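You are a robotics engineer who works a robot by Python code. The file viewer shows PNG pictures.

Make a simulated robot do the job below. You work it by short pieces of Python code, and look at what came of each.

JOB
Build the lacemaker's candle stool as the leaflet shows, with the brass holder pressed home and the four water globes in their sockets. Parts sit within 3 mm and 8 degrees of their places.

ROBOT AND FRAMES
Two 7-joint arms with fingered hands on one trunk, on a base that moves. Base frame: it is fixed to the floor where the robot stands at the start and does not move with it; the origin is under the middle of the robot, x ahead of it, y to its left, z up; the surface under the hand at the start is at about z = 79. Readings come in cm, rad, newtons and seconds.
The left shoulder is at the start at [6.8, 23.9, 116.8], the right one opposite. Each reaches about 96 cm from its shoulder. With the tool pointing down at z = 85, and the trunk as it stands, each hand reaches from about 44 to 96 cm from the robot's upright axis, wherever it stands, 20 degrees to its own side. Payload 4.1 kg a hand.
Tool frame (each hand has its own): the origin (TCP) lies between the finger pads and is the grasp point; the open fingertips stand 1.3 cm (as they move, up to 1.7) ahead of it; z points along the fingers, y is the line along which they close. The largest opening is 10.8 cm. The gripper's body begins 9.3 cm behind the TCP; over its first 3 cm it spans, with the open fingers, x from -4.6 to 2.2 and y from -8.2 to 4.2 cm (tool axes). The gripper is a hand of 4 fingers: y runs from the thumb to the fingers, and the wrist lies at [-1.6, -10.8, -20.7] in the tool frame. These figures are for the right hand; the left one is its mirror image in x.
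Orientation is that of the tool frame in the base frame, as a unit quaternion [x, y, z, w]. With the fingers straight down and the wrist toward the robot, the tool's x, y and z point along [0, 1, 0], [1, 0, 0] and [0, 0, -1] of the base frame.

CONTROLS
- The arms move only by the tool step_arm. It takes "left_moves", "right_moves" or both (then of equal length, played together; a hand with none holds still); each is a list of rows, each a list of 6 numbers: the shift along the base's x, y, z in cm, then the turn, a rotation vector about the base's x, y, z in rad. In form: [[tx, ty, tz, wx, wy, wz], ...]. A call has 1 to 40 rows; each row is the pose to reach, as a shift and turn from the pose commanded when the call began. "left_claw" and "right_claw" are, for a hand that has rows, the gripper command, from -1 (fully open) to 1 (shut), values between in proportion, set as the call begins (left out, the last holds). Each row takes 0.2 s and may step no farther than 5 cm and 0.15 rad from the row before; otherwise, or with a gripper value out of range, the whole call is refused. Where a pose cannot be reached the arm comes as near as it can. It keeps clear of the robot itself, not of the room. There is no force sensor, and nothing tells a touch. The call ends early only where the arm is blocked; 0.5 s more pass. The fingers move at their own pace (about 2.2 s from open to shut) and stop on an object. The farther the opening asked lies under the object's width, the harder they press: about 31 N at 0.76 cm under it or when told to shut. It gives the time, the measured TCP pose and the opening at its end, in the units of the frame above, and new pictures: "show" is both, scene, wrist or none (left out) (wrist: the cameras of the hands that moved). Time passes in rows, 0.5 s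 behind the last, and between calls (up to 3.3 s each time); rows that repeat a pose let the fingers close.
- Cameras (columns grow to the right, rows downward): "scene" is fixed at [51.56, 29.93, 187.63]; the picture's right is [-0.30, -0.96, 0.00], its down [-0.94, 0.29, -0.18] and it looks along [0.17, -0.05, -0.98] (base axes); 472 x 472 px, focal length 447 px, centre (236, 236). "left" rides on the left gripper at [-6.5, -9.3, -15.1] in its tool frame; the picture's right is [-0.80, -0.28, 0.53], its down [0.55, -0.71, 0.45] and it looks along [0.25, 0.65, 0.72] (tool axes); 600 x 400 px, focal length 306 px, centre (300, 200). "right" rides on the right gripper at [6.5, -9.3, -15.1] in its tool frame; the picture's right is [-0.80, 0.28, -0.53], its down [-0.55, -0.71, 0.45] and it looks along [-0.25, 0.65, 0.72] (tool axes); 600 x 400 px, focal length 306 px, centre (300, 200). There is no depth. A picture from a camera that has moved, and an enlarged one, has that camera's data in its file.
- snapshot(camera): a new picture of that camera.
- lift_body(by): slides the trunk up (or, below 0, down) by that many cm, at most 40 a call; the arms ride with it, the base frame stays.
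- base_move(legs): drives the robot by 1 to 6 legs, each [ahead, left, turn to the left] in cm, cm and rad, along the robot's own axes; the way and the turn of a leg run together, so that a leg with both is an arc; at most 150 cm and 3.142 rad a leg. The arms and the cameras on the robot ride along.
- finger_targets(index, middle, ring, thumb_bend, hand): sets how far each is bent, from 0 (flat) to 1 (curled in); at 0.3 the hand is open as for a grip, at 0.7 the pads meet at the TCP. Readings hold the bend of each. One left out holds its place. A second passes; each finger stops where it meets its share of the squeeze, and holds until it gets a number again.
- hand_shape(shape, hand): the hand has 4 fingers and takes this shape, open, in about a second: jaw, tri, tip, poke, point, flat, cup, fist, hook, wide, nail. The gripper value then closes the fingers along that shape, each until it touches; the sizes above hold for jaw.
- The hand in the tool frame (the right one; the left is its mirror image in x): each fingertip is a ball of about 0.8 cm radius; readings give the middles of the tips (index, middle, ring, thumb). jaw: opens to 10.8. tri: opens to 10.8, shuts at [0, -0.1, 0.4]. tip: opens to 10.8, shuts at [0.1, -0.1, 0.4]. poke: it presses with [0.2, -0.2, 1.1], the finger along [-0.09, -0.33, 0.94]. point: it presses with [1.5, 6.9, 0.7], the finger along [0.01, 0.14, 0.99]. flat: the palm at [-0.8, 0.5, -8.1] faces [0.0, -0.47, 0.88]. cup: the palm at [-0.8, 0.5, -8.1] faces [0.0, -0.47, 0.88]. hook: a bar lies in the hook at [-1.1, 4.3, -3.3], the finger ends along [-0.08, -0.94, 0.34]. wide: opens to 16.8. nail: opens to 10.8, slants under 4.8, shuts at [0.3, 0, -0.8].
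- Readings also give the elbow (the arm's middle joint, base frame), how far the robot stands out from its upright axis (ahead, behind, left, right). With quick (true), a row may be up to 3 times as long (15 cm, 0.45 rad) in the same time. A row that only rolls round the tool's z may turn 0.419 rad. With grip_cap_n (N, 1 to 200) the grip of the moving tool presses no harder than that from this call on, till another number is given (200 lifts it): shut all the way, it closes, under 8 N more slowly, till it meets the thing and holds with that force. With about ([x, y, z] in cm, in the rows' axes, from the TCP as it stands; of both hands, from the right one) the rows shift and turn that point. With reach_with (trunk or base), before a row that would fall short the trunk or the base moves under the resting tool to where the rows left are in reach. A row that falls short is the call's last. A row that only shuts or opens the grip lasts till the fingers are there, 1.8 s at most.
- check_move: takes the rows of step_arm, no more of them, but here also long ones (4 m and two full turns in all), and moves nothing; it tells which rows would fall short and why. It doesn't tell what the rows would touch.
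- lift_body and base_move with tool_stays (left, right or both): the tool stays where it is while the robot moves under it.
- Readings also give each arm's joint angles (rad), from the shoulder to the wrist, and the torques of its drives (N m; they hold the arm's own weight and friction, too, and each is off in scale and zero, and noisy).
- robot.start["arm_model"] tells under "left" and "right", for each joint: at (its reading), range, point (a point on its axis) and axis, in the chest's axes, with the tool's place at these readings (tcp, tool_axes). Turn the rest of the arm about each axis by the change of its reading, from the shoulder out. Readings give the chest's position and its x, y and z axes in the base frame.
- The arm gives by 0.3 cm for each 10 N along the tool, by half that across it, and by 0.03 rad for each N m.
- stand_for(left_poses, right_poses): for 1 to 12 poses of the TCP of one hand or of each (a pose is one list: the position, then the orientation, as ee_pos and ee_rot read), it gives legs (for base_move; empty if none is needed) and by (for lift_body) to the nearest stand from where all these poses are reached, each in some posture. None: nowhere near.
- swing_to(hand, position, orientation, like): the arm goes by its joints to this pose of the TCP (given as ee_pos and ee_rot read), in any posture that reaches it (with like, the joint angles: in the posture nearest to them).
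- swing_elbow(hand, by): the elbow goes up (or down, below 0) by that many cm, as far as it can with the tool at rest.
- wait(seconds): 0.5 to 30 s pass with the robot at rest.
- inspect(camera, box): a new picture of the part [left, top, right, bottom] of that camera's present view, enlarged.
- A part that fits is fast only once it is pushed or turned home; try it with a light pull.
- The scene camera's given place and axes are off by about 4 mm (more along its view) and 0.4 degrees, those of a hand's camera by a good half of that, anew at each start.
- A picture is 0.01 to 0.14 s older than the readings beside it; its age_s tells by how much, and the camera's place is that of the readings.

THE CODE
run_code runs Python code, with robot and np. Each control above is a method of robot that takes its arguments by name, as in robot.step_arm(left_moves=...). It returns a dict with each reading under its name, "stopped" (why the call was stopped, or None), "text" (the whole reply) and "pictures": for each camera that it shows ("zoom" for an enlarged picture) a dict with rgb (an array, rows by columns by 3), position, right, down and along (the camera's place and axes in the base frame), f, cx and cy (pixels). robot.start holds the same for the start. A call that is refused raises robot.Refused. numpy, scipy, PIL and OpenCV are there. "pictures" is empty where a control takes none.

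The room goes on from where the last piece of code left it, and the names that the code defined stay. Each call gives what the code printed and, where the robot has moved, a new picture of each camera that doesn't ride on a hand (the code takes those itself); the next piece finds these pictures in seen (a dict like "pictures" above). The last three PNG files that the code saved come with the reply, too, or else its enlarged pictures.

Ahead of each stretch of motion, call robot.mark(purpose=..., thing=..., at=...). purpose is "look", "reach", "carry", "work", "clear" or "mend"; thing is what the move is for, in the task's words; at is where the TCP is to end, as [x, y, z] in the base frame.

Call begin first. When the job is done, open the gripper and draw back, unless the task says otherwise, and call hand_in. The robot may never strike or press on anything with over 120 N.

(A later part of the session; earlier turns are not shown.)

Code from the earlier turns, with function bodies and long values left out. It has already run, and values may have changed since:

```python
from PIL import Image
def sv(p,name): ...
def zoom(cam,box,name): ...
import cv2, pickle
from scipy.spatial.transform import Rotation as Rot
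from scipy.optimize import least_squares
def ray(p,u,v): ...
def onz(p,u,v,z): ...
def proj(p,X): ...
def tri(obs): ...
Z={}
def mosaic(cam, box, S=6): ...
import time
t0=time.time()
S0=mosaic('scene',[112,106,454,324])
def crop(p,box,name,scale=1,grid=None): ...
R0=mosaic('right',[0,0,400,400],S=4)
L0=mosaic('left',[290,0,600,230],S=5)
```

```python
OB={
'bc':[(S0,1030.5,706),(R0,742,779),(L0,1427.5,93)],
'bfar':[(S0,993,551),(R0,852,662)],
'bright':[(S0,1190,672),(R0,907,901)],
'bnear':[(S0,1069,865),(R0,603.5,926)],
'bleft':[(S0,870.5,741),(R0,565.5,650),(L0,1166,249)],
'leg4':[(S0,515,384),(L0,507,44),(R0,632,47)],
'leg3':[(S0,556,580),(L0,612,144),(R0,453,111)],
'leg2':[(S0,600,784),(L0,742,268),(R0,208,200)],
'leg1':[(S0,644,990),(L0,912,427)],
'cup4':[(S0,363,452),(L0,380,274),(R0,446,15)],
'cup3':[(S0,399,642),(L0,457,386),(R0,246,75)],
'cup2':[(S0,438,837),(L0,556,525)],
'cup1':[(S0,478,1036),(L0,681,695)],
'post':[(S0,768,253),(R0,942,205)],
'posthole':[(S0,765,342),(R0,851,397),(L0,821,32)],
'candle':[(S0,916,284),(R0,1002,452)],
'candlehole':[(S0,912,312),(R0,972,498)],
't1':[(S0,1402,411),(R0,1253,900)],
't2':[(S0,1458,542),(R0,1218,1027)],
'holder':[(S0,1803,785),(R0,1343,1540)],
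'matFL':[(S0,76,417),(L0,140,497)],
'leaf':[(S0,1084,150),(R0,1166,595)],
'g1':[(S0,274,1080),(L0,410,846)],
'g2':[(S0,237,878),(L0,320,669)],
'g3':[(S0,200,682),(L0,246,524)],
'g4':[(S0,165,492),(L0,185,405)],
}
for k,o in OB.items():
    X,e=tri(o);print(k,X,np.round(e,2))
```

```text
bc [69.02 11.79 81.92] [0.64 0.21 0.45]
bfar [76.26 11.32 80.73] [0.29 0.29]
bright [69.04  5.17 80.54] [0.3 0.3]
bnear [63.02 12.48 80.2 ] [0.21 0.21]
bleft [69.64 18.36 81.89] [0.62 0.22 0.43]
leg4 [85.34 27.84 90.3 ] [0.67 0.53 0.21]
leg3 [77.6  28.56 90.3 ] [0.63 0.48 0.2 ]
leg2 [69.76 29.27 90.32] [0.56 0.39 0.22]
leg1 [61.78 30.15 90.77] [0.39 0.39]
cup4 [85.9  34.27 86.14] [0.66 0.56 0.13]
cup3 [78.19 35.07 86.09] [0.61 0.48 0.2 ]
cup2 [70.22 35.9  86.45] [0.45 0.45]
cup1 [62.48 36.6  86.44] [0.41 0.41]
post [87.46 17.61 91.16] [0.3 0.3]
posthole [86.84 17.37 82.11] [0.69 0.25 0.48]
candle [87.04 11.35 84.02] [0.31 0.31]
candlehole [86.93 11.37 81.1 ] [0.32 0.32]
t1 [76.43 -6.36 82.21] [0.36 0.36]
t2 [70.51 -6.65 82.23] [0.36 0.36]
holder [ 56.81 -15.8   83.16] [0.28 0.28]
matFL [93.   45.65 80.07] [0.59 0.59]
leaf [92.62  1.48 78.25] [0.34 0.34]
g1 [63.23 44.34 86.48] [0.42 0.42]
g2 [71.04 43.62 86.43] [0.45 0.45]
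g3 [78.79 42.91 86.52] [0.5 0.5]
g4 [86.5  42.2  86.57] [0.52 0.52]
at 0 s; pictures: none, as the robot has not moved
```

```python
Q0=Rot.from_quat([0.70710678,0.70710678,0,0])
def qy(yaw): return (Rot.from_rotvec([0,0,yaw])*Q0)
def pose(p,yaw=0): return list(map(float,p))+list(map(float,qy(yaw).as_quat()))
Lp=[pose([62,30,88]),pose([85.3,27.8,88]),pose([85.3,27.8,98]),pose([86,34.3,84]),pose([86.5,42.2,86]),pose([86.5,42.2,104]),pose([63,44,86]),pose([63,6,108]),pose([75,6,108]),pose([78,-2,81]),pose([69,23,92])]
Rp=[pose([57,-16,81]),pose([78,-24,81]),pose([69,1,92]),pose([88,-2,79.5]),pose([87,-19,79.5]),pose([87,17.5,89]),pose([87,17.5,108]),pose([87,11,84]),pose([69,12,105]),pose([75,18,97])]
print(robot.stand_for(left_poses=Lp)['text'])
print(robot.stand_for(right_poses=Rp)['text'])
print(robot.stand_for(left_poses=Lp,right_poses=Rp)['text'])
for P in Lp:
    d=np.array(P[:3])-np.array(robot.start['left_ee_pos'])
    print('L',P[:3],robot.check_move(left_moves=[list(d)+[0,0,0]])['text'][:400])
for P in Rp:
    d=np.array(P[:3])-np.array(robot.start['right_ee_pos'])
    print('R',P[:3],robot.check_move(right_moves=[list(d)+[0,0,0]])['text'][:400])
```

```text
legs: [[15.0, 0.0, 0.0], [0.0, 0.0, -0.262]]
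by: 0.0
legs: [[15.0, 15.0, 0.0]]
by: 0.0
legs: [[22.5, 15.0, 0.0]]
by: 20.0
L [62.0, 30.0, 88.0] every row is in reach
left fingertips at the last pose, as now bent (base frame): [[68.0, 29.0, 87.8], [68.0, 30.9, 87.8], [68.1, 32.7, 88.2], [55.8, 30.6, 88.0]]
L [85.3, 27.8, 88.0] every row is in reach
left fingertips at the last pose, as now bent (base frame): [[91.3, 26.8, 87.8], [91.3, 28.7, 87.8], [91.4, 30.5, 88.2], [79.1, 28.4, 88.0]]
L [85.3, 27.8, 98.0] every row is in reach
left fingertips at the last pose, as now bent (base frame): [[91.3, 26.8, 97.8], [91.3, 28.7, 97.8], [91.4, 30.5, 98.2], [79.1, 28.4, 98.0]]
L [86.0, 34.3, 84.0] every row is in reach
left fingertips at the last pose, as now bent (base frame): [[92.0, 33.3, 83.8], [92.0, 35.2, 83.8], [92.1, 37.0, 84.2], [79.8, 34.9, 84.0]]
L [86.5, 42.2, 86.0] every row is in reach
left fingertips at the last pose, as now bent (base frame): [[92.5, 41.2, 85.8], [92.5, 43.1, 85.8], [92.6, 44.9, 86.2], [80.3, 42.8, 86.0]]
L [86.5, 42.2, 104.0] every row is in reach
left fingertips at the last pose, as now bent (base frame): [[92.5, 41.2, 103.8], [92.5, 43.1, 103.8], [92.6, 44.9, 104.2], [80.3, 42.8, 104.0]]
L [63.0, 44.0, 86.0] every row is in reach
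left fingertips at the last pose, as now bent (base frame): [[69.0, 43.0, 85.8], [69.0, 44.9, 85.8], [69.1, 46.7, 86.2], [56.8, 44.6, 86.0]]
L [63.0, 6.0, 108.0] left hand would fall short: row 1 (row 1: the arm would meet the other arm; short by 7.0 cm and 0.0 rad; the last pose is in reach with the trunk moved by -10.0 cm; with reach_with the robot looks for a place from which the rows are in reach)
left fingertips at the last pose, as now bent (base frame): [[69.0, 5.0, 107.8], [69.0, 6.9, 107.8], [69.1, 8.7, 108.2], [56.8, 6.6, 108.0]]
L [75.0, 6.0, 108.0] every row is in reach
left fingertips at the last pose, as now bent (base frame): [[81.0, 5.0, 107.8], [81.0, 6.9, 107.8], [81.1, 8.7, 108.2], [68.8, 6.6, 108.0]]
L [78.0, -2.0, 81.0] left hand would fall short: row 1 (row 1: the arm would meet the other arm; short by 12.5 cm and 0.0 rad; the last pose is in reach with the trunk moved by 5.0 cm; with reach_with the robot looks for a place from which the rows are in reach)
left fingertips at the last pose, as now bent (base frame): [[84.0, -3.0, 80.8], [84.0, -1.1, 80.8], [84.1, 0.7, 81.2], [71.8, -1.4, 81.0]]
L [69.0, 23.0, 92.0] every row is in reach
left fingertips at the last pose, as now bent (base frame): [[75.0, 22.0, 91.8], [75.0, 23.9, 91.8], [75.1, 25.7, 92.2], [62.8, 23.6, 92.0]]
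R [57.0, -16.0, 81.0] every row is in reach
right fingertips at the last pose, as now bent (base frame): [[62.9, -15.2, 80.7], [63.0, -17.1, 80.7], [63.0, -18.9, 81.1], [50.7, -16.8, 80.9]]
R [78.0, -24.0, 81.0] every row is in reach
right fingertips at the last pose, as now bent (base frame): [[83.9, -23.2, 80.7], [84.0, -25.1, 80.7], [84.0, -26.9, 81.1], [71.7, -24.8, 80.9]]
R [69.0, 1.0, 92.0] every row is in reach
right fingertips at the last pose, as now bent (base frame): [[74.9, 1.8, 91.7], [75.0, -0.1, 91.7], [75.0, -1.9, 92.1], [62.7, 0.2, 91.9]]
R [88.0, -2.0, 79.5] right hand would fall short: row 1 (row 1: joint 4 at its end (1 is at the shoulder); short by 1.6 cm and 0.0 rad; another posture of the arm reaches the last pose; with reach_with the robot looks for a place from which the rows are in reach)
right fingertips at the last pose, as now bent (base frame): [[93.9, -1.2, 79.2], [94.0, -3.1, 79.2], [94.0, -4.9, 79.6], [81.7, -2.8, 79.4]]
R [87.0, -19.0, 79.5] every row is in reach
right fingertips at the last pose, as now bent (base frame): [[92.9, -18.2, 79.2], [93.0, -20.1, 79.2], [93.0, -21.9, 79.6], [80.7, -19.8, 79.4]]
R [87.0, 17.5, 89.0] right hand would fall short: row 1 (row 1: the arm is stretched; short by 6.6 cm and 0.0 rad; no clear posture reaches the last pose from here; it does with the base 20.0 cm ahead and 0.0 to the left; with reach_with the robot looks for a place from which the rows are in reach)
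right fingertips at the last pose, as now bent (base frame): [[92.9, 18.3, 88.7], [93.0, 16.4, 88.7], [93.0, 14.6, 89.1],
R [87.0, 17.5, 108.0] right hand would fall short: row 1 (row 1: the arm is stretched; short by 6.2 cm and 0.0 rad; no clear posture reaches the last pose from here; it does with the base 20.0 cm ahead and 0.0 to the left; with reach_with the robot looks for a place from which the rows are in reach)
right fingertips at the last pose, as now bent (base frame): [[92.9, 18.3, 107.7], [93.0, 16.4, 107.7], [93.0, 14.6, 108.
R [87.0, 11.0, 84.0] right hand would fall short: row 1 (row 1: joint 4 at its end (1 is at the shoulder); short by 4.4 cm and 0.0 rad; no clear posture reaches the last pose from here; it does with the base 10.0 cm ahead and 0.0 to the left; with reach_with the robot looks for a place from which the rows are in reach)
right fingertips at the last pose, as now bent (base frame): [[92.9, 11.8, 83.7], [93.0, 9.9, 83.7],
R [69.0, 12.0, 105.0] every row is in reach
right fingertips at the last pose, as now bent (base frame): [[74.9, 12.8, 104.7], [75.0, 10.9, 104.7], [75.0, 9.1, 105.1], [62.7, 11.2, 104.9]]
R [75.0, 18.0, 97.0] every row is in reach
right fingertips at the last pose, as now bent (base frame): [[80.9, 18.8, 96.7], [81.0, 16.9, 96.7], [81.0, 15.1, 97.1], [68.7, 17.2, 96.9]]
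at 0 s; pictures: scene
```

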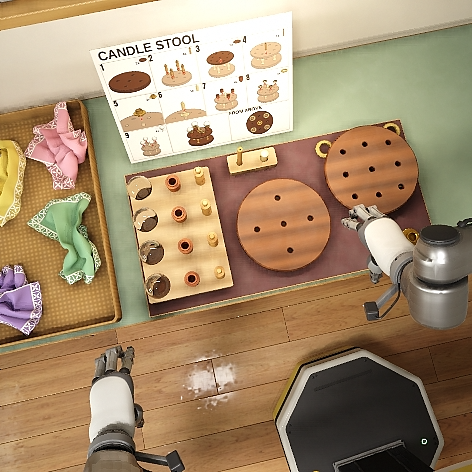

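```python
from scipy.ndimage import map_coordinates, gaussian_filter
import copy
def circ(C,r,n=(0,0,1),N=72,a0=0,a1=2*np.pi):
    n=np.array(n,float);n/=np.linalg.norm(n)
    a=np.array([1.,0,0])-n*n[0]
    if np.linalg.norm(a)<0.1: a=np.array([0,1.,0])-n*n[1]
    a/=np.linalg.norm(a);b=np.cross(n,a)
    t=np.linspace(a0,a1,N,endpoint=False)
    return np.array(C)+r*(np.cos(t)[:,None]*a+np.sin(t)[:,None]*b)
def samp(p,pts):
    if 'sm' not in p: p['sm']=gaussian_filter(p['rgb'].astype(np.float32),(0.8,0.8,0))
    return np.stack([map_coordinates(p['sm'][...,c],[pts[...,1]-0.5,pts[...,0]-0.5],order=1,mode='nearest') for c in range(3)],-1)
def edges(p,uv,nrm,w,pol=0):
    s=np.arange(-w,w+0.01,0.25)
    pts=uv[:,None,:]+s[None,:,None]*nrm[:,None,:]
    I=samp(p,pts);g=(I[:,4:]-I[:,:-4]);s2=s[2:-2]
    G=np.linalg.norm(g,axis=-1) if pol==0 else pol*g.sum(-1)/1.7
    k=(G*np.exp(-0.5*(s2/(w*1.2))**2)).argmax(1)
    return uv+s2[k][:,None]*nrm,G[np.arange(len(k)),k]
def fitc(p,u,v,z,r,w=4,pol=0,fr=True,n=(0,0,1),it=3,mask=None):
    # circle (normal n) seen about pixel u,v, at height z. returns u,v of centre, radius, rms
    x=np.array([u,v,r],float)
    for i in range(it):
        def model(x): return proj(p,circ(onz(p,x[0],x[1],z),x[2] if fr else r,n))
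        uv=model(x);tg=np.roll(uv,-1,0)-np.roll(uv,1,0);nr=np.stack([tg[:,1],-tg[:,0]],1);nr/=np.linalg.norm(nr,axis=1)[:,None]
        nr*=np.sign(((uv-uv.mean(0))*nr).sum(1))[:,None]
        e,G=edges(p,uv,nr,max(w*(0.6**i),1.6),pol)
        W=np.clip(G/np.percentile(G,60),0,1)
        if mask is not None: W=W*mask(uv)
        res=least_squares(lambda x:np.r_[W*((model(x)-e)*nr).sum(1),1e-3*(x[2]-r)],x,loss='cauchy',f_scale=0.5)
        x=res.x
    return x[0],x[1],x[2],float(np.median(np.abs(res.fun[:-1])))
def overlay(items,name,half=60,scale=3,cols=6):
    # items: (p, list of 3D polylines)
    tiles=[]
    for p,curves in items:
        c=proj(p,curves[0]).mean(0);l,t=int(c[0]-half),int(c[1]-half)
        M=np.array([[scale,0,-l*scale+0.5*scale-0.5],[0,scale,-t*scale+0.5*scale-0.5]],float)
        im=cv2.warpAffine(p['rgb'],M,(2*half*scale,2*half*scale),flags=cv2.INTER_CUBIC)
        for cu in curves:
            for q in (proj(p,cu)-[l,t])*scale-0.5:
                cv2.circle(im,(int(round(q[0])),int(round(q[1]))),1,(0,255,255),-1)
        tiles.append(im)
    while len(tiles)%cols and len(tiles)>cols: tiles.append(tiles[0]*0)
    Image.fromarray(np.vstack([np.hstack(tiles[i:i+cols]) for i in range(0,len(tiles),cols)])).save(name)
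spec={'b':(0.73,1),'l':(0.42,-1),'cu':(0.8,1),'t':(0.73,1)}
OB2={};items=[]
for k,o in OB.items():
    key='cu' if k.startswith('cup') else ('l' if k.startswith('leg') else ('b' if k[0]=='b' else ('t' if k in('t1','t2') else None)))
    if key is None: continue
    X,_=tri(o);OB2[k]=[]
    for p,u,v in o:
        rr,pol=spec[key]
        a=fitc(p,u,v,X[2],rr,w=4,pol=pol)
        OB2[k].append((p,a[0],a[1]));print(k,'S' if p is S0 else 'R' if p is R0 else 'L',np.round(a,2))
        items.append((p,[circ(onz(p,a[0],a[1],X[2]),a[2],N=24)]))
overlay(items,'ov.png',half=50,scale=2,cols=8)
```

```text
bc S [1031.05  706.74    0.79    0.1 ]
bc R [742.25 779.37   0.76   0.29]
bc L [1427.26   92.45    0.78    0.1 ]
bfar S [993.48 551.09   0.79   0.12]
bfar R [852.5  662.17   0.78   0.2 ]
bright S [1187.62  673.39    0.7     0.33]
bright R [906.46 899.99   0.76   0.26]
bnear S [1069.29  865.48    0.79    0.1 ]
bnear R [603.27 924.69   0.77   0.37]
bleft S [870.86 740.73   0.78   0.1 ]
bleft R [565.89 649.94   0.77   0.3 ]
bleft L [1165.86  249.24    0.78    0.12]
leg4 S [515.03 384.45   0.45   0.11]
leg4 L [503.7   43.15   0.46   0.1 ]
leg4 R [634.96  45.5    0.44   0.06]
leg3 S [556.32 580.25   0.46   0.11]
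leg3 L [609.83 142.39   0.46   0.12]
leg3 R [453.98 110.18   0.47   0.12]
leg2 S [598.87 781.38   0.45   0.1 ]
leg2 L [741.83 266.27   0.46   0.11]
leg2 R [208.87 197.54   0.46   0.13]
leg1 S [642.38 988.2    0.45   0.12]
leg1 L [911.4  425.12   0.45   0.12]
cup4 S [361.45 452.93   0.9    0.12]
cup4 L [373.98 276.3    0.88   0.14]
cup4 R [446.79  18.05   0.88   0.17]
cup3 S [399.14 642.26   0.9    0.12]
cup3 L [455.91 388.31   0.89   0.12]
cup3 R [247.77  75.58   0.89   0.13]
cup2 S [437.83 836.69   0.89   0.1 ]
cup2 L [555.94 524.95   0.88   0.12]
cup1 S [ 477.61 1036.18    0.9     0.12]
cup1 L [680.8  695.18   0.88   0.13]
t1 S [1403.1   411.3     0.78    0.11]
t1 R [1251.43  901.99    0.63    0.14]
t2 S [1456.06  542.24    0.69    0.33]
t2 R [1216.3  1028.37    0.64    0.16]
at 0 s; pictures: ov.png
```

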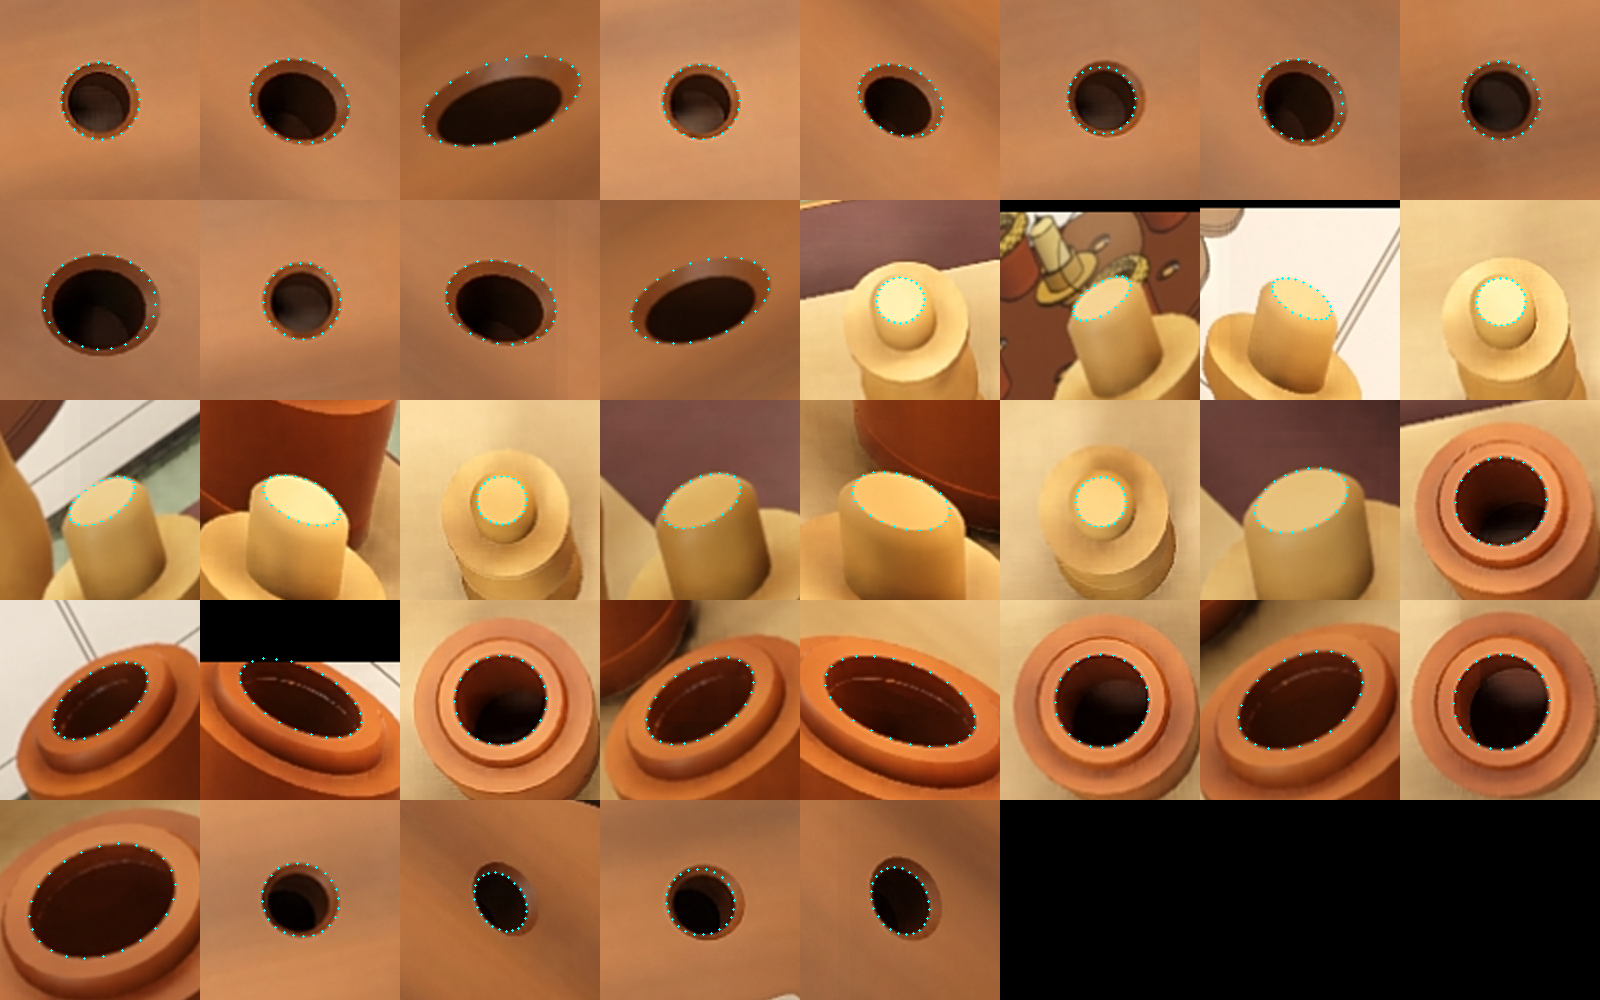

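```python
def fithole(p,u,v,z,r=0.79,thr=0.075):
    x=np.array([u,v,r],float)
    for i in range(3):
        def model(x): return proj(p,circ(onz(p,x[0],x[1],z),x[2]))
        uv=model(x);tg=np.roll(uv,-1,0)-np.roll(uv,1,0);nr=np.stack([tg[:,1],-tg[:,0]],1);nr/=np.linalg.norm(nr,axis=1)[:,None]
        nr*=np.sign(((uv-uv.mean(0))*nr).sum(1))[:,None]
        rad=np.linalg.norm(uv-uv.mean(0),axis=1).mean();w=max(0.35*rad,4)
        s=np.arange(w,-w,-0.25);I=np.log(samp(p,uv[:,None]+s[None,:,None]*nr[:,None])+8)
        g=np.linalg.norm(I[:,8:]-I[:,:-8],axis=-1);s2=s[4:-4]
        e=np.zeros(len(uv));W=np.zeros(len(uv))
        for j in range(len(uv)):
            ks=[k for k in range(1,g.shape[1]-1) if g[j,k]>thr and g[j,k]>=g[j,k-1] and g[j,k]>=g[j,k+1]]
            if ks: e[j]=s2[ks[0]];W[j]=1
        E=uv+e[:,None]*nr
        res=least_squares(lambda x:np.r_[W*((model(x)-E)*nr).sum(1),20*(x[2]-r)],x,loss='cauchy',f_scale=0.4);x=res.x
    return x[0],x[1],x[2],float(np.median(np.abs(res.fun[:-1])))
items=[]
for k in ['bc','bfar','bright','bnear','bleft','t1','t2']:
    X,_=tri(OB[k]);OB2[k]=[]
    for p,u,v in OB[k]:
        a=fithole(p,u,v,X[2]);OB2[k].append((p,a[0],a[1]));print(k,np.round(a,2))
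        items.append((p,[circ(onz(p,a[0],a[1],X[2]),a[2],N=24)]))
overlay(items,'ov.png',half=50,scale=2,cols=8)
def corr(p,x):
    q={k:v for k,v in p.items()};R=Rot.from_rotvec(x[3:6])
    q['position']=np.array(p['position'])+x[:3]
    for k in('right','down','along'): q[k]=R.apply(np.array(p[k],float))
    return q
keys=list(OB2.keys())+['matFL','leaf','post','candle'];OBA=dict(OB2)
for k in ['matFL','leaf','post','candle']: OBA[k]=OB[k]
X0=np.array([tri(OBA[k])[0] for k in keys])
cams=[S0,R0,L0]
def resid(x):
    cs=[corr(c,x[6*i:6*i+6]) for i,c in enumerate(cams)];X=x[18:].reshape(-1,3);r=[]
    for j,k in enumerate(keys):
        s=0.5 if k in OB2 else 2.5
        for p,u,v in OBA[k]:
            i=[c is p for c in cams].index(True);r+=list((proj(cs[i],X[j])-[u,v])/s)
    r+=list(x[0:3]/np.array([0.3,0.3,0.6]))+list(x[3:6]/0.005)
    for i in(1,2): r+=list(x[6*i:6*i+3]/0.2)+list(x[6*i+3:6*i+6]/0.004)
    for grp in(['bc','bfar','bright','bnear','bleft'],['leg1','leg2','leg3','leg4'],['cup1','cup2','cup3','cup4']):
        zz=X[[keys.index(k) for k in grp],2];r+=list((zz-zz.mean())/0.02)
    return np.array(r)
res=least_squares(resid,np.r_[np.zeros(18),X0.ravel()],loss='soft_l1');x=res.x
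np.set_printoptions(precision=3)
print(x[:18].reshape(3,6)*[1,1,1,57.3,57.3,57.3],res.cost)
for k,X in zip(keys,x[18:].reshape(-1,3)): print(k,X)
print(np.round(res.fun,1))
```

```text
bc [1031.01  706.7     0.78    0.05]
bc [742.25 779.86   0.77   0.2 ]
bc [1427.36   92.27    0.77    0.26]
bfar [993.56 551.1    0.78   0.18]
bfar [852.89 662.33   0.78   0.3 ]
bright [1190.43  672.79    0.78    0.13]
bright [907.65 901.23   0.79   0.22]
bnear [1069.28  865.41    0.79    0.04]
bnear [604.05 926.68   0.81   0.21]
bleft [870.93 740.69   0.77   0.12]
bleft [566.01 650.31   0.77   0.26]
bleft [1165.9   249.02    0.77    0.34]
t1 [1403.33  411.22    0.77    0.19]
t1 [1254.61  900.3     0.77    0.17]
t2 [1459.19  542.54    0.78    0.19]
t2 [1219.73 1027.1     0.76    0.37]
[[ 0.079 -0.439  0.298 -0.111  0.114 -0.199]
 [-0.17   0.08   0.101 -0.148 -0.231  0.025]
 [ 0.109  0.036 -0.15  -0.009  0.034  0.352]] 5.113640229757593
bc [69.143 11.577 81.748]
bfar [75.756 10.98  81.756]
bright [68.542  4.969 81.752]
bnear [62.537 12.17  81.751]
bleft [69.746 18.183 81.759]
leg4 [85.424 27.746 90.331]
leg3 [77.627 28.449 90.333]
leg2 [69.83  29.156 90.336]
leg1 [62.028 29.861 90.337]
cup4 [86.01  34.258 86.029]
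cup3 [78.212 34.967 86.032]
cup2 [70.413 35.673 86.029]
cup1 [62.61  36.377 86.028]
t1 [76.081 -6.617 82.931]
t2 [70.202 -6.89  82.939]
matFL [93.247 45.508 79.636]
leaf [92.082  1.225 79.125]
post [87.002 17.239 91.818]
candle [86.545 11.023 84.824]
[-0.   0.1 -0.2  0.  -0.1 -0.3 -0.1 -0.2 -0.1  0.2  0.1  0.1  0.  -0.1  0.2  0.2  0.  -0.2 -0.1 -0.1  0.1  0.2 -0.1  0.2  0.3 -0.3  0.3  0.2 -0.2 -0.4  0.4
 -0.2  0.   0.1 -0.2 -0.1 -0.1 -0.1  0.  -0.  -0.1  0.1  0.1 -0.1 -0.   0.1 -0.1  0.3 -0.2 -0.1  0.2  0.1 -0.2  0.2 -0.1 -0.   0.2  0.1 -0.2  0.   0.1 -0.
 -0.1  0.1  0.  -0.1 -0.1  0.   0.1  0.1  0.  -0.  -0.  -0.   0.5 -0.1 -0.5  0.2 -0.2  0.1  0.2  0.1 -0.3  0.3  0.4  0.1 -0.2  0.1  0.2  0.1  0.3 -1.5  0.5
 -0.4  0.4 -0.7 -0.9  0.4  0.5 -0.6 -1.   0.1  0.5  0.2 -0.7 -0.   0.1  1.5 -0.3  0.1 -0.  -0.1  0.3  0.1  0.1 -0.1 -0.1 -0.1 -0.   0.1 -0. ]
at 0 s; pictures: ov.png
```

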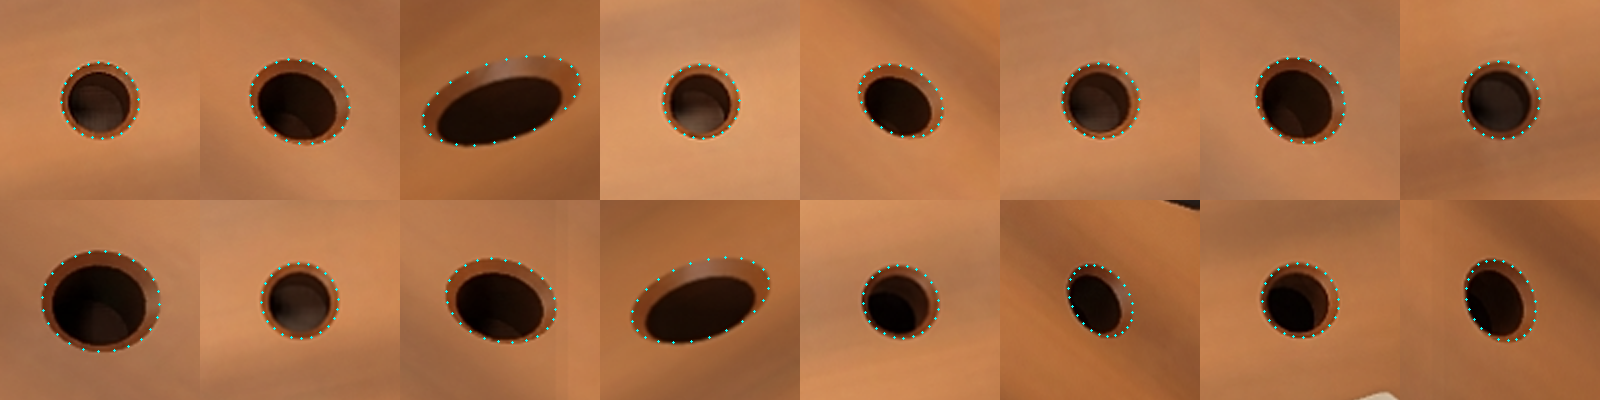

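```python
xb=x.copy()
Sc,Rc,Lc=[corr(c,xb[6*i:6*i+6]) for i,c in enumerate(cams)]
PT={k:X for k,X in zip(keys,xb[18:].reshape(-1,3))}
def upright(p,C,z0,z1,hw=3.0,ppc=60):
    C=np.array(C,float);d=C[:2]-np.array(p['position'])[:2];d/=np.linalg.norm(d);e=np.array([d[1],-d[0],0])
    a=np.arange(-hw,hw,1/ppc);z=np.arange(z1,z0,-1/ppc)
    X=np.array([C[0],C[1],0])+a[None,:,None]*e+z[:,None,None]*np.array([0,0,1.])
    uv=proj(p,X).astype(np.float32)-0.5
    im=cv2.remap(p['rgb'],uv[...,0],uv[...,1],cv2.INTER_CUBIC)
    for zz in np.arange(np.ceil(z0),z1,0.5):
        y=int((z1-zz)*ppc);cv2.line(im,(0,y),(14 if zz%1==0 else 7,y),(0,255,255),1)
        cv2.line(im,(int(hw*ppc)-4,y),(int(hw*ppc)+4,y),(0,255,255),1)
        if zz%1==0: cv2.putText(im,str(int(zz)),(16,y+4),0,0.45,(0,255,255),1)
    for aa in np.arange(-np.floor(hw),hw,0.5):
        xx=int((aa+hw)*ppc);cv2.line(im,(xx,0),(xx,14 if aa%1==0 else 7),(0,255,255),1)
    return im
def sphere_fit(p,u,v,z,r):
    x=np.array([u,v,r],float)
    def model(x):
        C=onz(p,x[0],x[1],z);d=C-p['position'];D=np.linalg.norm(d);d/=D
        return proj(p,circ(C-d*x[2]**2/D,x[2]*np.sqrt(1-(x[2]/D)**2),d))
    for i in range(3):
        uv=model(x);nr=uv-uv.mean(0);nr/=np.linalg.norm(nr,axis=1)[:,None]
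        e,G=edges(p,uv,nr,max(5*0.6**i,1.8));W=np.clip(G/np.percentile(G,60),0,1)
        res=least_squares(lambda x:W*((model(x)-e)*nr).sum(1),x,loss='cauchy',f_scale=0.5);x=res.x
    return x
for k in ['g1','g2','g3','g4']:
    o=[]
    for (p,u,v),pc in zip(OB[k],(Sc,Lc)):
        a=sphere_fit(pc,u,v,86.2,2.9);o.append((pc,a[0],a[1]));print(k,a)
    PT[k],e=tri(o);print(k,PT[k],e)
for k,cs in [('holder',(Sc,Rc)),('posthole',(Sc,Rc,Lc)),('candlehole',(Sc,Rc))]:
    PT[k],e=tri([(c,u,v) for c,(p,u,v) in zip(cs,OB[k])]);print(k,PT[k],e)
Image.fromarray(np.hstack([upright(Lc,PT['leg1'],78,93),upright(Lc,PT['cup1'],78,93),upright(Lc,PT['g1'],78,93,3.5),upright(Rc,PT['post'],78,93,2),upright(Rc,PT['candle'],78,93,2)])).save('up.png')
```

```text
g1 [ 273.967 1080.024    2.881]
g1 [408.054 847.927   2.902]
g1 [63.326 44.187 86.108] [0.01776873242980882, 0.017768732429799226]
g2 [236.77  879.002   2.873]
g2 [318.288 670.484   2.912]
g2 [71.137 43.478 86.089] [0.014635349811553296, 0.014635349811551873]
g3 [201.325 682.888   2.852]
g3 [244.214 526.847   2.876]
g3 [78.961 42.771 86.073] [0.04815594417102355, 0.048155944171019094]
g4 [165.506 492.093   2.869]
g4 [186.503 405.785   2.846]
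g4 [86.763 42.014 86.082] [0.01822226065743629, 0.018222260657440294]
holder [ 56.818 -16.719  82.448] [0.03654778861289225, 0.036547788612881056]
posthole [87.001 17.227 82.   ] [0.014080945679534197, 0.010927576135399401, 0.016146903250614335]
candlehole [86.413 11.036 81.97 ] [0.019972001132110544, 0.019972001132114895]
at 0 s; pictures: up.png
```

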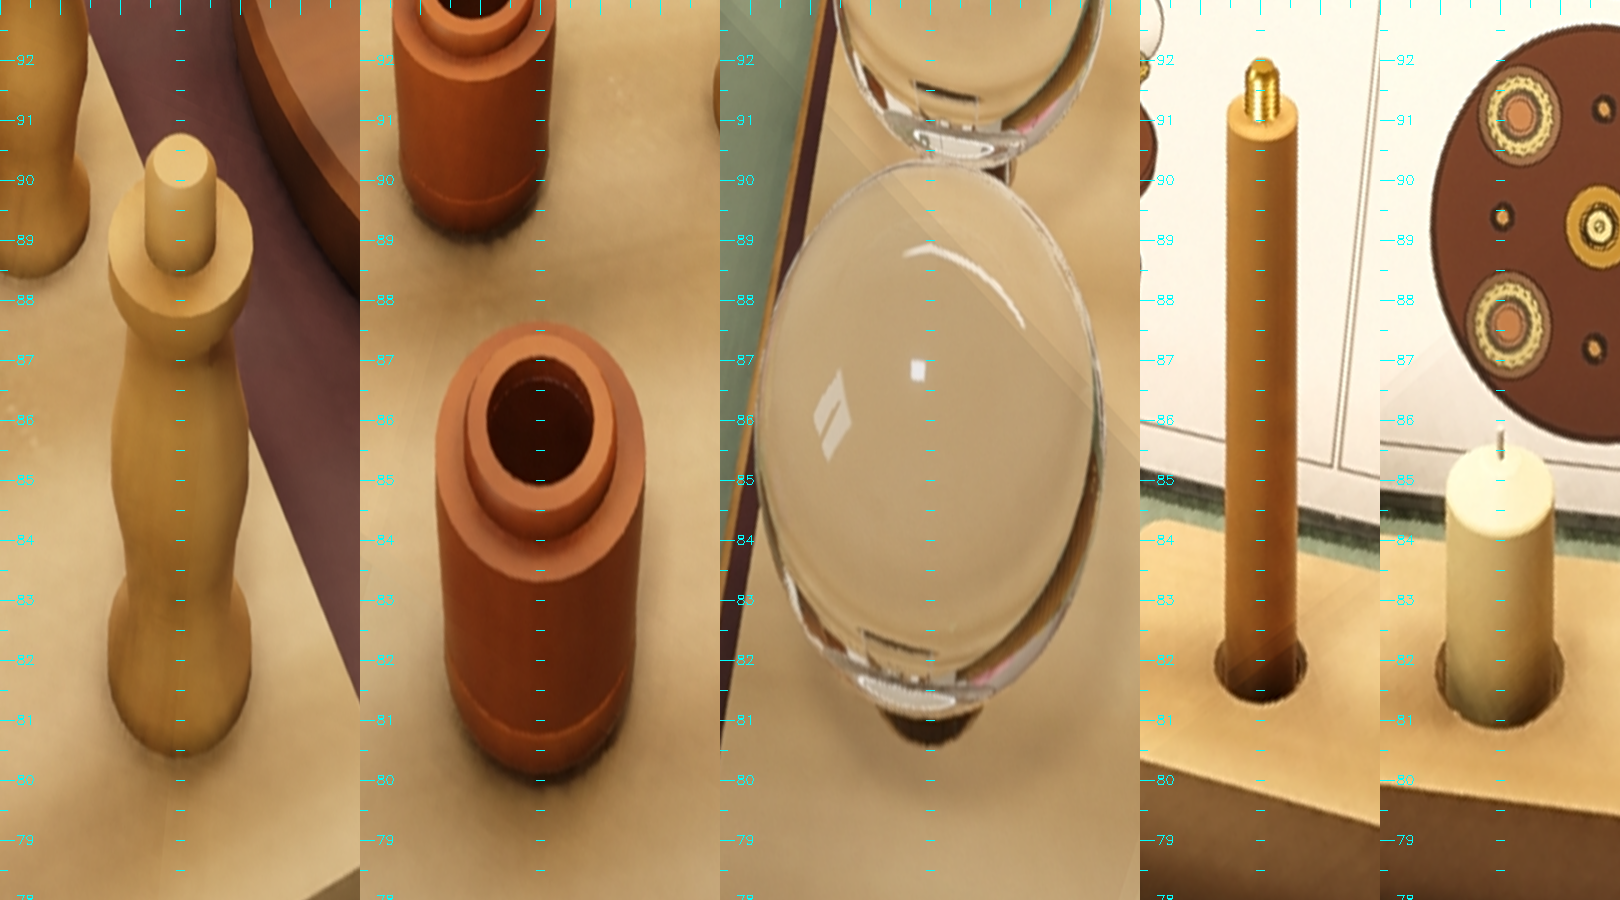

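```python
from scipy.spatial.transform import Slerp
LAST={'r':robot.start};CMD={};LOG=[]
def meas(h,r=None):
    r=r or LAST['r'];return np.array(r[h+'_ee_pos'],float),Rot.from_quat(r[h+'_ee_rot'])
def sync(h): CMD[h]=meas(h)
def claw(w): return float(np.clip(1-w/5.4,-1,1))
def rounded(P,rad):
    P=[np.array(p,float) for p in P];out=[P[0]]
    for i in range(1,len(P)-1):
        a,b,c=P[i-1],P[i],P[i+1];la,lc=np.linalg.norm(b-a),np.linalg.norm(c-b)
        r=rad[i-1] if np.ndim(rad) else rad
        ra=min(r,la*(0.5 if i>1 else 0.999));rc=min(r,lc*(0.5 if i<len(P)-2 else 0.999))
        p0=b+(a-b)/max(la,1e-9)*ra;p2=b+(c-b)/max(lc,1e-9)*rc
        for t in np.linspace(0,1,16): out.append((1-t)**2*p0+2*t*(1-t)*b+t*t*p2)
    out.append(P[-1]);out=np.array(out)
    keep=np.r_[True,np.linalg.norm(np.diff(out,axis=0),axis=1)>1e-7]
    return out[keep]
def plan(h,pts,R1=None,v=4.2,acc=1.3,rad=4,span=(0,1),n=None,dec=None):
    p0,R0_=CMD[h];R1=R0_ if R1 is None else R1;dec=dec or acc
    D=rounded([p0]+list(pts),rad)
    if len(D)==1: D=np.vstack([D,D+1e-9])
    s=np.r_[0,np.cumsum(np.linalg.norm(np.diff(D,axis=0),axis=1))];L=s[-1]
    rv=(R1*R0_.inv()).as_rotvec();ang=np.linalg.norm(rv)
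    ss=np.linspace(0,L,400);vv=np.minimum(v,np.minimum(np.sqrt(2*acc*ss+1e-3),np.sqrt(2*dec*(L-ss)+1e-3)))
    T=np.r_[0,np.cumsum(np.diff(ss)/(0.5*(vv[1:]+vv[:-1])))]
    N=n or max(int(np.ceil(T[-1])),1,int(np.ceil(ang*1.5/0.135/(span[1]-span[0]))))
    out=[]
    for k in range(1,N+1):
        sk=np.interp(k/N*T[-1],T,ss);p=np.array([np.interp(sk,s,D[:,j]) for j in range(3)])
        u=np.clip((k/N-span[0])/(span[1]-span[0]),0,1);u=u*u*(3-2*u)
        out.append(list(map(float,p-p0))+list(map(float,rv*u)))
    return out
def status(r,hs):
    for h in hs:
        p,R=meas(h,r);e=p-CMD[h][0];er=(R*CMD[h][1].inv()).as_rotvec()
        print(f"t={r['t']:.1f} {h} pos {np.round(p,2)} err {np.round(e,2)} rot err {np.round(er,3)} gap {r[h+'_finger_gap']} elbow {np.round(r[h+'_elbow'])} stopped {r['stopped']}")
def run(rows,claws={},quiet=False,**kw):
    a={}
    for h,rw in rows.items():
        a[h+'_moves']=rw
        if claws.get(h) is not None: a[h+'_claw']=claws[h]
    r=robot.step_arm(**a,**kw);LAST['r']=r;LOG.append({k:v for k,v in r.items() if k!='pictures'})
    for h,rw in rows.items():
        p0,R0_=CMD[h];CMD[h]=(p0+np.array(rw[-1][:3]),Rot.from_rotvec(rw[-1][3:])*R0_)
    if not quiet or r['stopped']: status(r,rows.keys())
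    if r['stopped']:
        print(r['text'][:600]);raise RuntimeError('stopped')
    return r
def go(h,pts,R1=None,w=None,cap=None,hold=0,**kw):
    rows=plan(h,pts,R1,**kw);rows+=[rows[-1]]*hold
    return run({h:rows},{h:None if w is None else claw(w)},**({'grip_cap_n':cap} if cap else {}))
def go2(L,Rr,wl=None,wr=None,cap=None,hold=0):
    a=plan('left',**L);b=plan('right',**Rr);n=max(len(a),len(b))
    a=plan('left',n=n,**L);b=plan('right',n=n,**Rr);a+=[a[-1]]*hold;b+=[b[-1]]*hold
    return run({'left':a,'right':b},{'left':None if wl is None else claw(wl),'right':None if wr is None else claw(wr)},**({'grip_cap_n':cap} if cap else {}))
def grip(h,w,cap=None,n=1):
    return run({h:[[0.]*6]*n},{h:claw(w)},**({'grip_cap_n':cap} if cap else {}))
def tips(h): return np.array(LAST['r'][h+'_fingertips'])
robot.mark(purpose='reach',thing='the parts of the candle stool',at=[54,58.2,104.6])
r=robot.base_move(legs=[[9,8,0]]);LAST['r']=r;print(r['text'])
sync('left');sync('right')
```

```text
t: 1.6
left_ee_pos: [54.31, 58.24, 104.62]
left_ee_rot: [0.707, 0.707, -0.003, 0.001]
left_finger_gap: 10.74
left_shape: jaw
left_bend: [0.3, 0.3, 0.3, 0.3]
left_fingertips: [[-0.85, 6.17, 0.44], [1.02, 6.15, 0.41], [2.75, 6.24, -0.07], [0.73, -6.11, 0.19]]
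left_joint angles: [-0.093, 1.232, 0.569, 2.351, 1.274, -1.602, 0.546]
left_joint torques: [10.9, 24.83, 12.97, 1.41, -1.63, 0.84, -0.23]
left_elbow: [16.45, 68.38, 105.7]
right_ee_pos: [65.34, 10.66, 102.71]
right_ee_rot: [0.707, 0.707, -0.003, 0.001]
right_finger_gap: 10.74
right_shape: jaw
right_bend: [0.3, 0.3, 0.3, 0.3]
right_fingertips: [[1.01, 6.16, 0.4], [-1.02, 6.23, 0.41], [-2.74, 6.12, -0.01], [-0.74, -6.08, 0.16]]
right_joint angles: [1.625, 0.654, -1.203, 1.85, -2.042, 1.595, -1.632]
right_joint torques: [24.16, 6.68, 8.92, -0.31, 0.0, -0.11, 0.17]
right_elbow: [55.17, -24.63, 125.26]
trunk travel left (down, up): [-67.5, 26.5]
robot x, y, heading: [9.01, 8.21, -0.005]
stands out: [64.5, 28.9, 68.9, 37.8]
chest position: [9.58, 8.38, 116.79]
chest axes: [[1.0, -0.0017, -0.0044], [0.0017, 1.0, -0.003], [0.0044, 0.003, 1.0]]
at 2 s; pictures: scene
```

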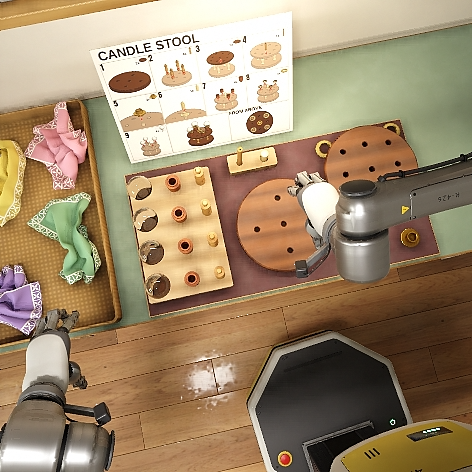

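```python
def camR(p): return np.array([p['right'],p['down'],p['along']],float).T
def corrb(p,x,y=None):
    # body frame correction x (mount), then world frame jitter y
    q=dict(p);R=camR(p);U,_,Vt=np.linalg.svd(R);R=U@Vt
    pos=np.array(p['position'],float)+R@x[:3];R=R@Rot.from_rotvec(x[3:6]).as_matrix()
    if y is not None:
        piv=p.get('piv',pos);J=Rot.from_rotvec(y[3:6]).as_matrix();pos=piv+J@(pos-piv)+y[:3];R=J@R
    q['position']=pos;q['right'],q['down'],q['along']=R.T
    return q
MOUNT={}
for nm,c,i in(('scene',S0,0),('right',R0,1),('left',L0,2)):
    R=camR(c);MOUNT[nm]=np.r_[R.T@xb[6*i:6*i+3],R.T@xb[6*i+3:6*i+6]];c['cam']=nm
R0['piv']=np.array(robot.start['right_ee_pos']);L0['piv']=np.array(robot.start['left_ee_pos'])
def cal(p): return corrb(p,MOUNT[p['cam']],p.get('jit'))
def view(cam,box=None,S=3):
    if box is None: box=[0,0,600,400] if cam!='scene' else [112,106,454,324]
    p=mosaic(cam,box,S);p['cam']=cam
    if cam!='scene': p['piv'],p['toolR']=meas(cam)
    return p
R1=view('right');L1=view('left')
sv(R1,'R1.png');sv(L1,'L1.png')
print({k:v for k,v in R1.items() if k!='rgb'})
```

```text
{'position': array([ 56.28,  17.21, 117.79]), 'right': array([ 0.283, -0.797,  0.534]), 'down': array([-0.708, -0.549, -0.444]), 'along': array([ 0.646, -0.252, -0.72 ]), 'f': 917.6999999999999, 'cx': 900.0, 'cy': 600.0, 'age_s': 0.045, 'cam': 'right', 'piv': array([ 65.34,  10.66, 102.71]), 'toolR': Rotation.from_matrix(array([[-0.   ,  1.   , -0.003],
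                            [ 1.   , -0.   , -0.006],
                            [-0.006, -0.003, -1.   ]]))}
at 2 s; pictures: R1.png, L1.png
```

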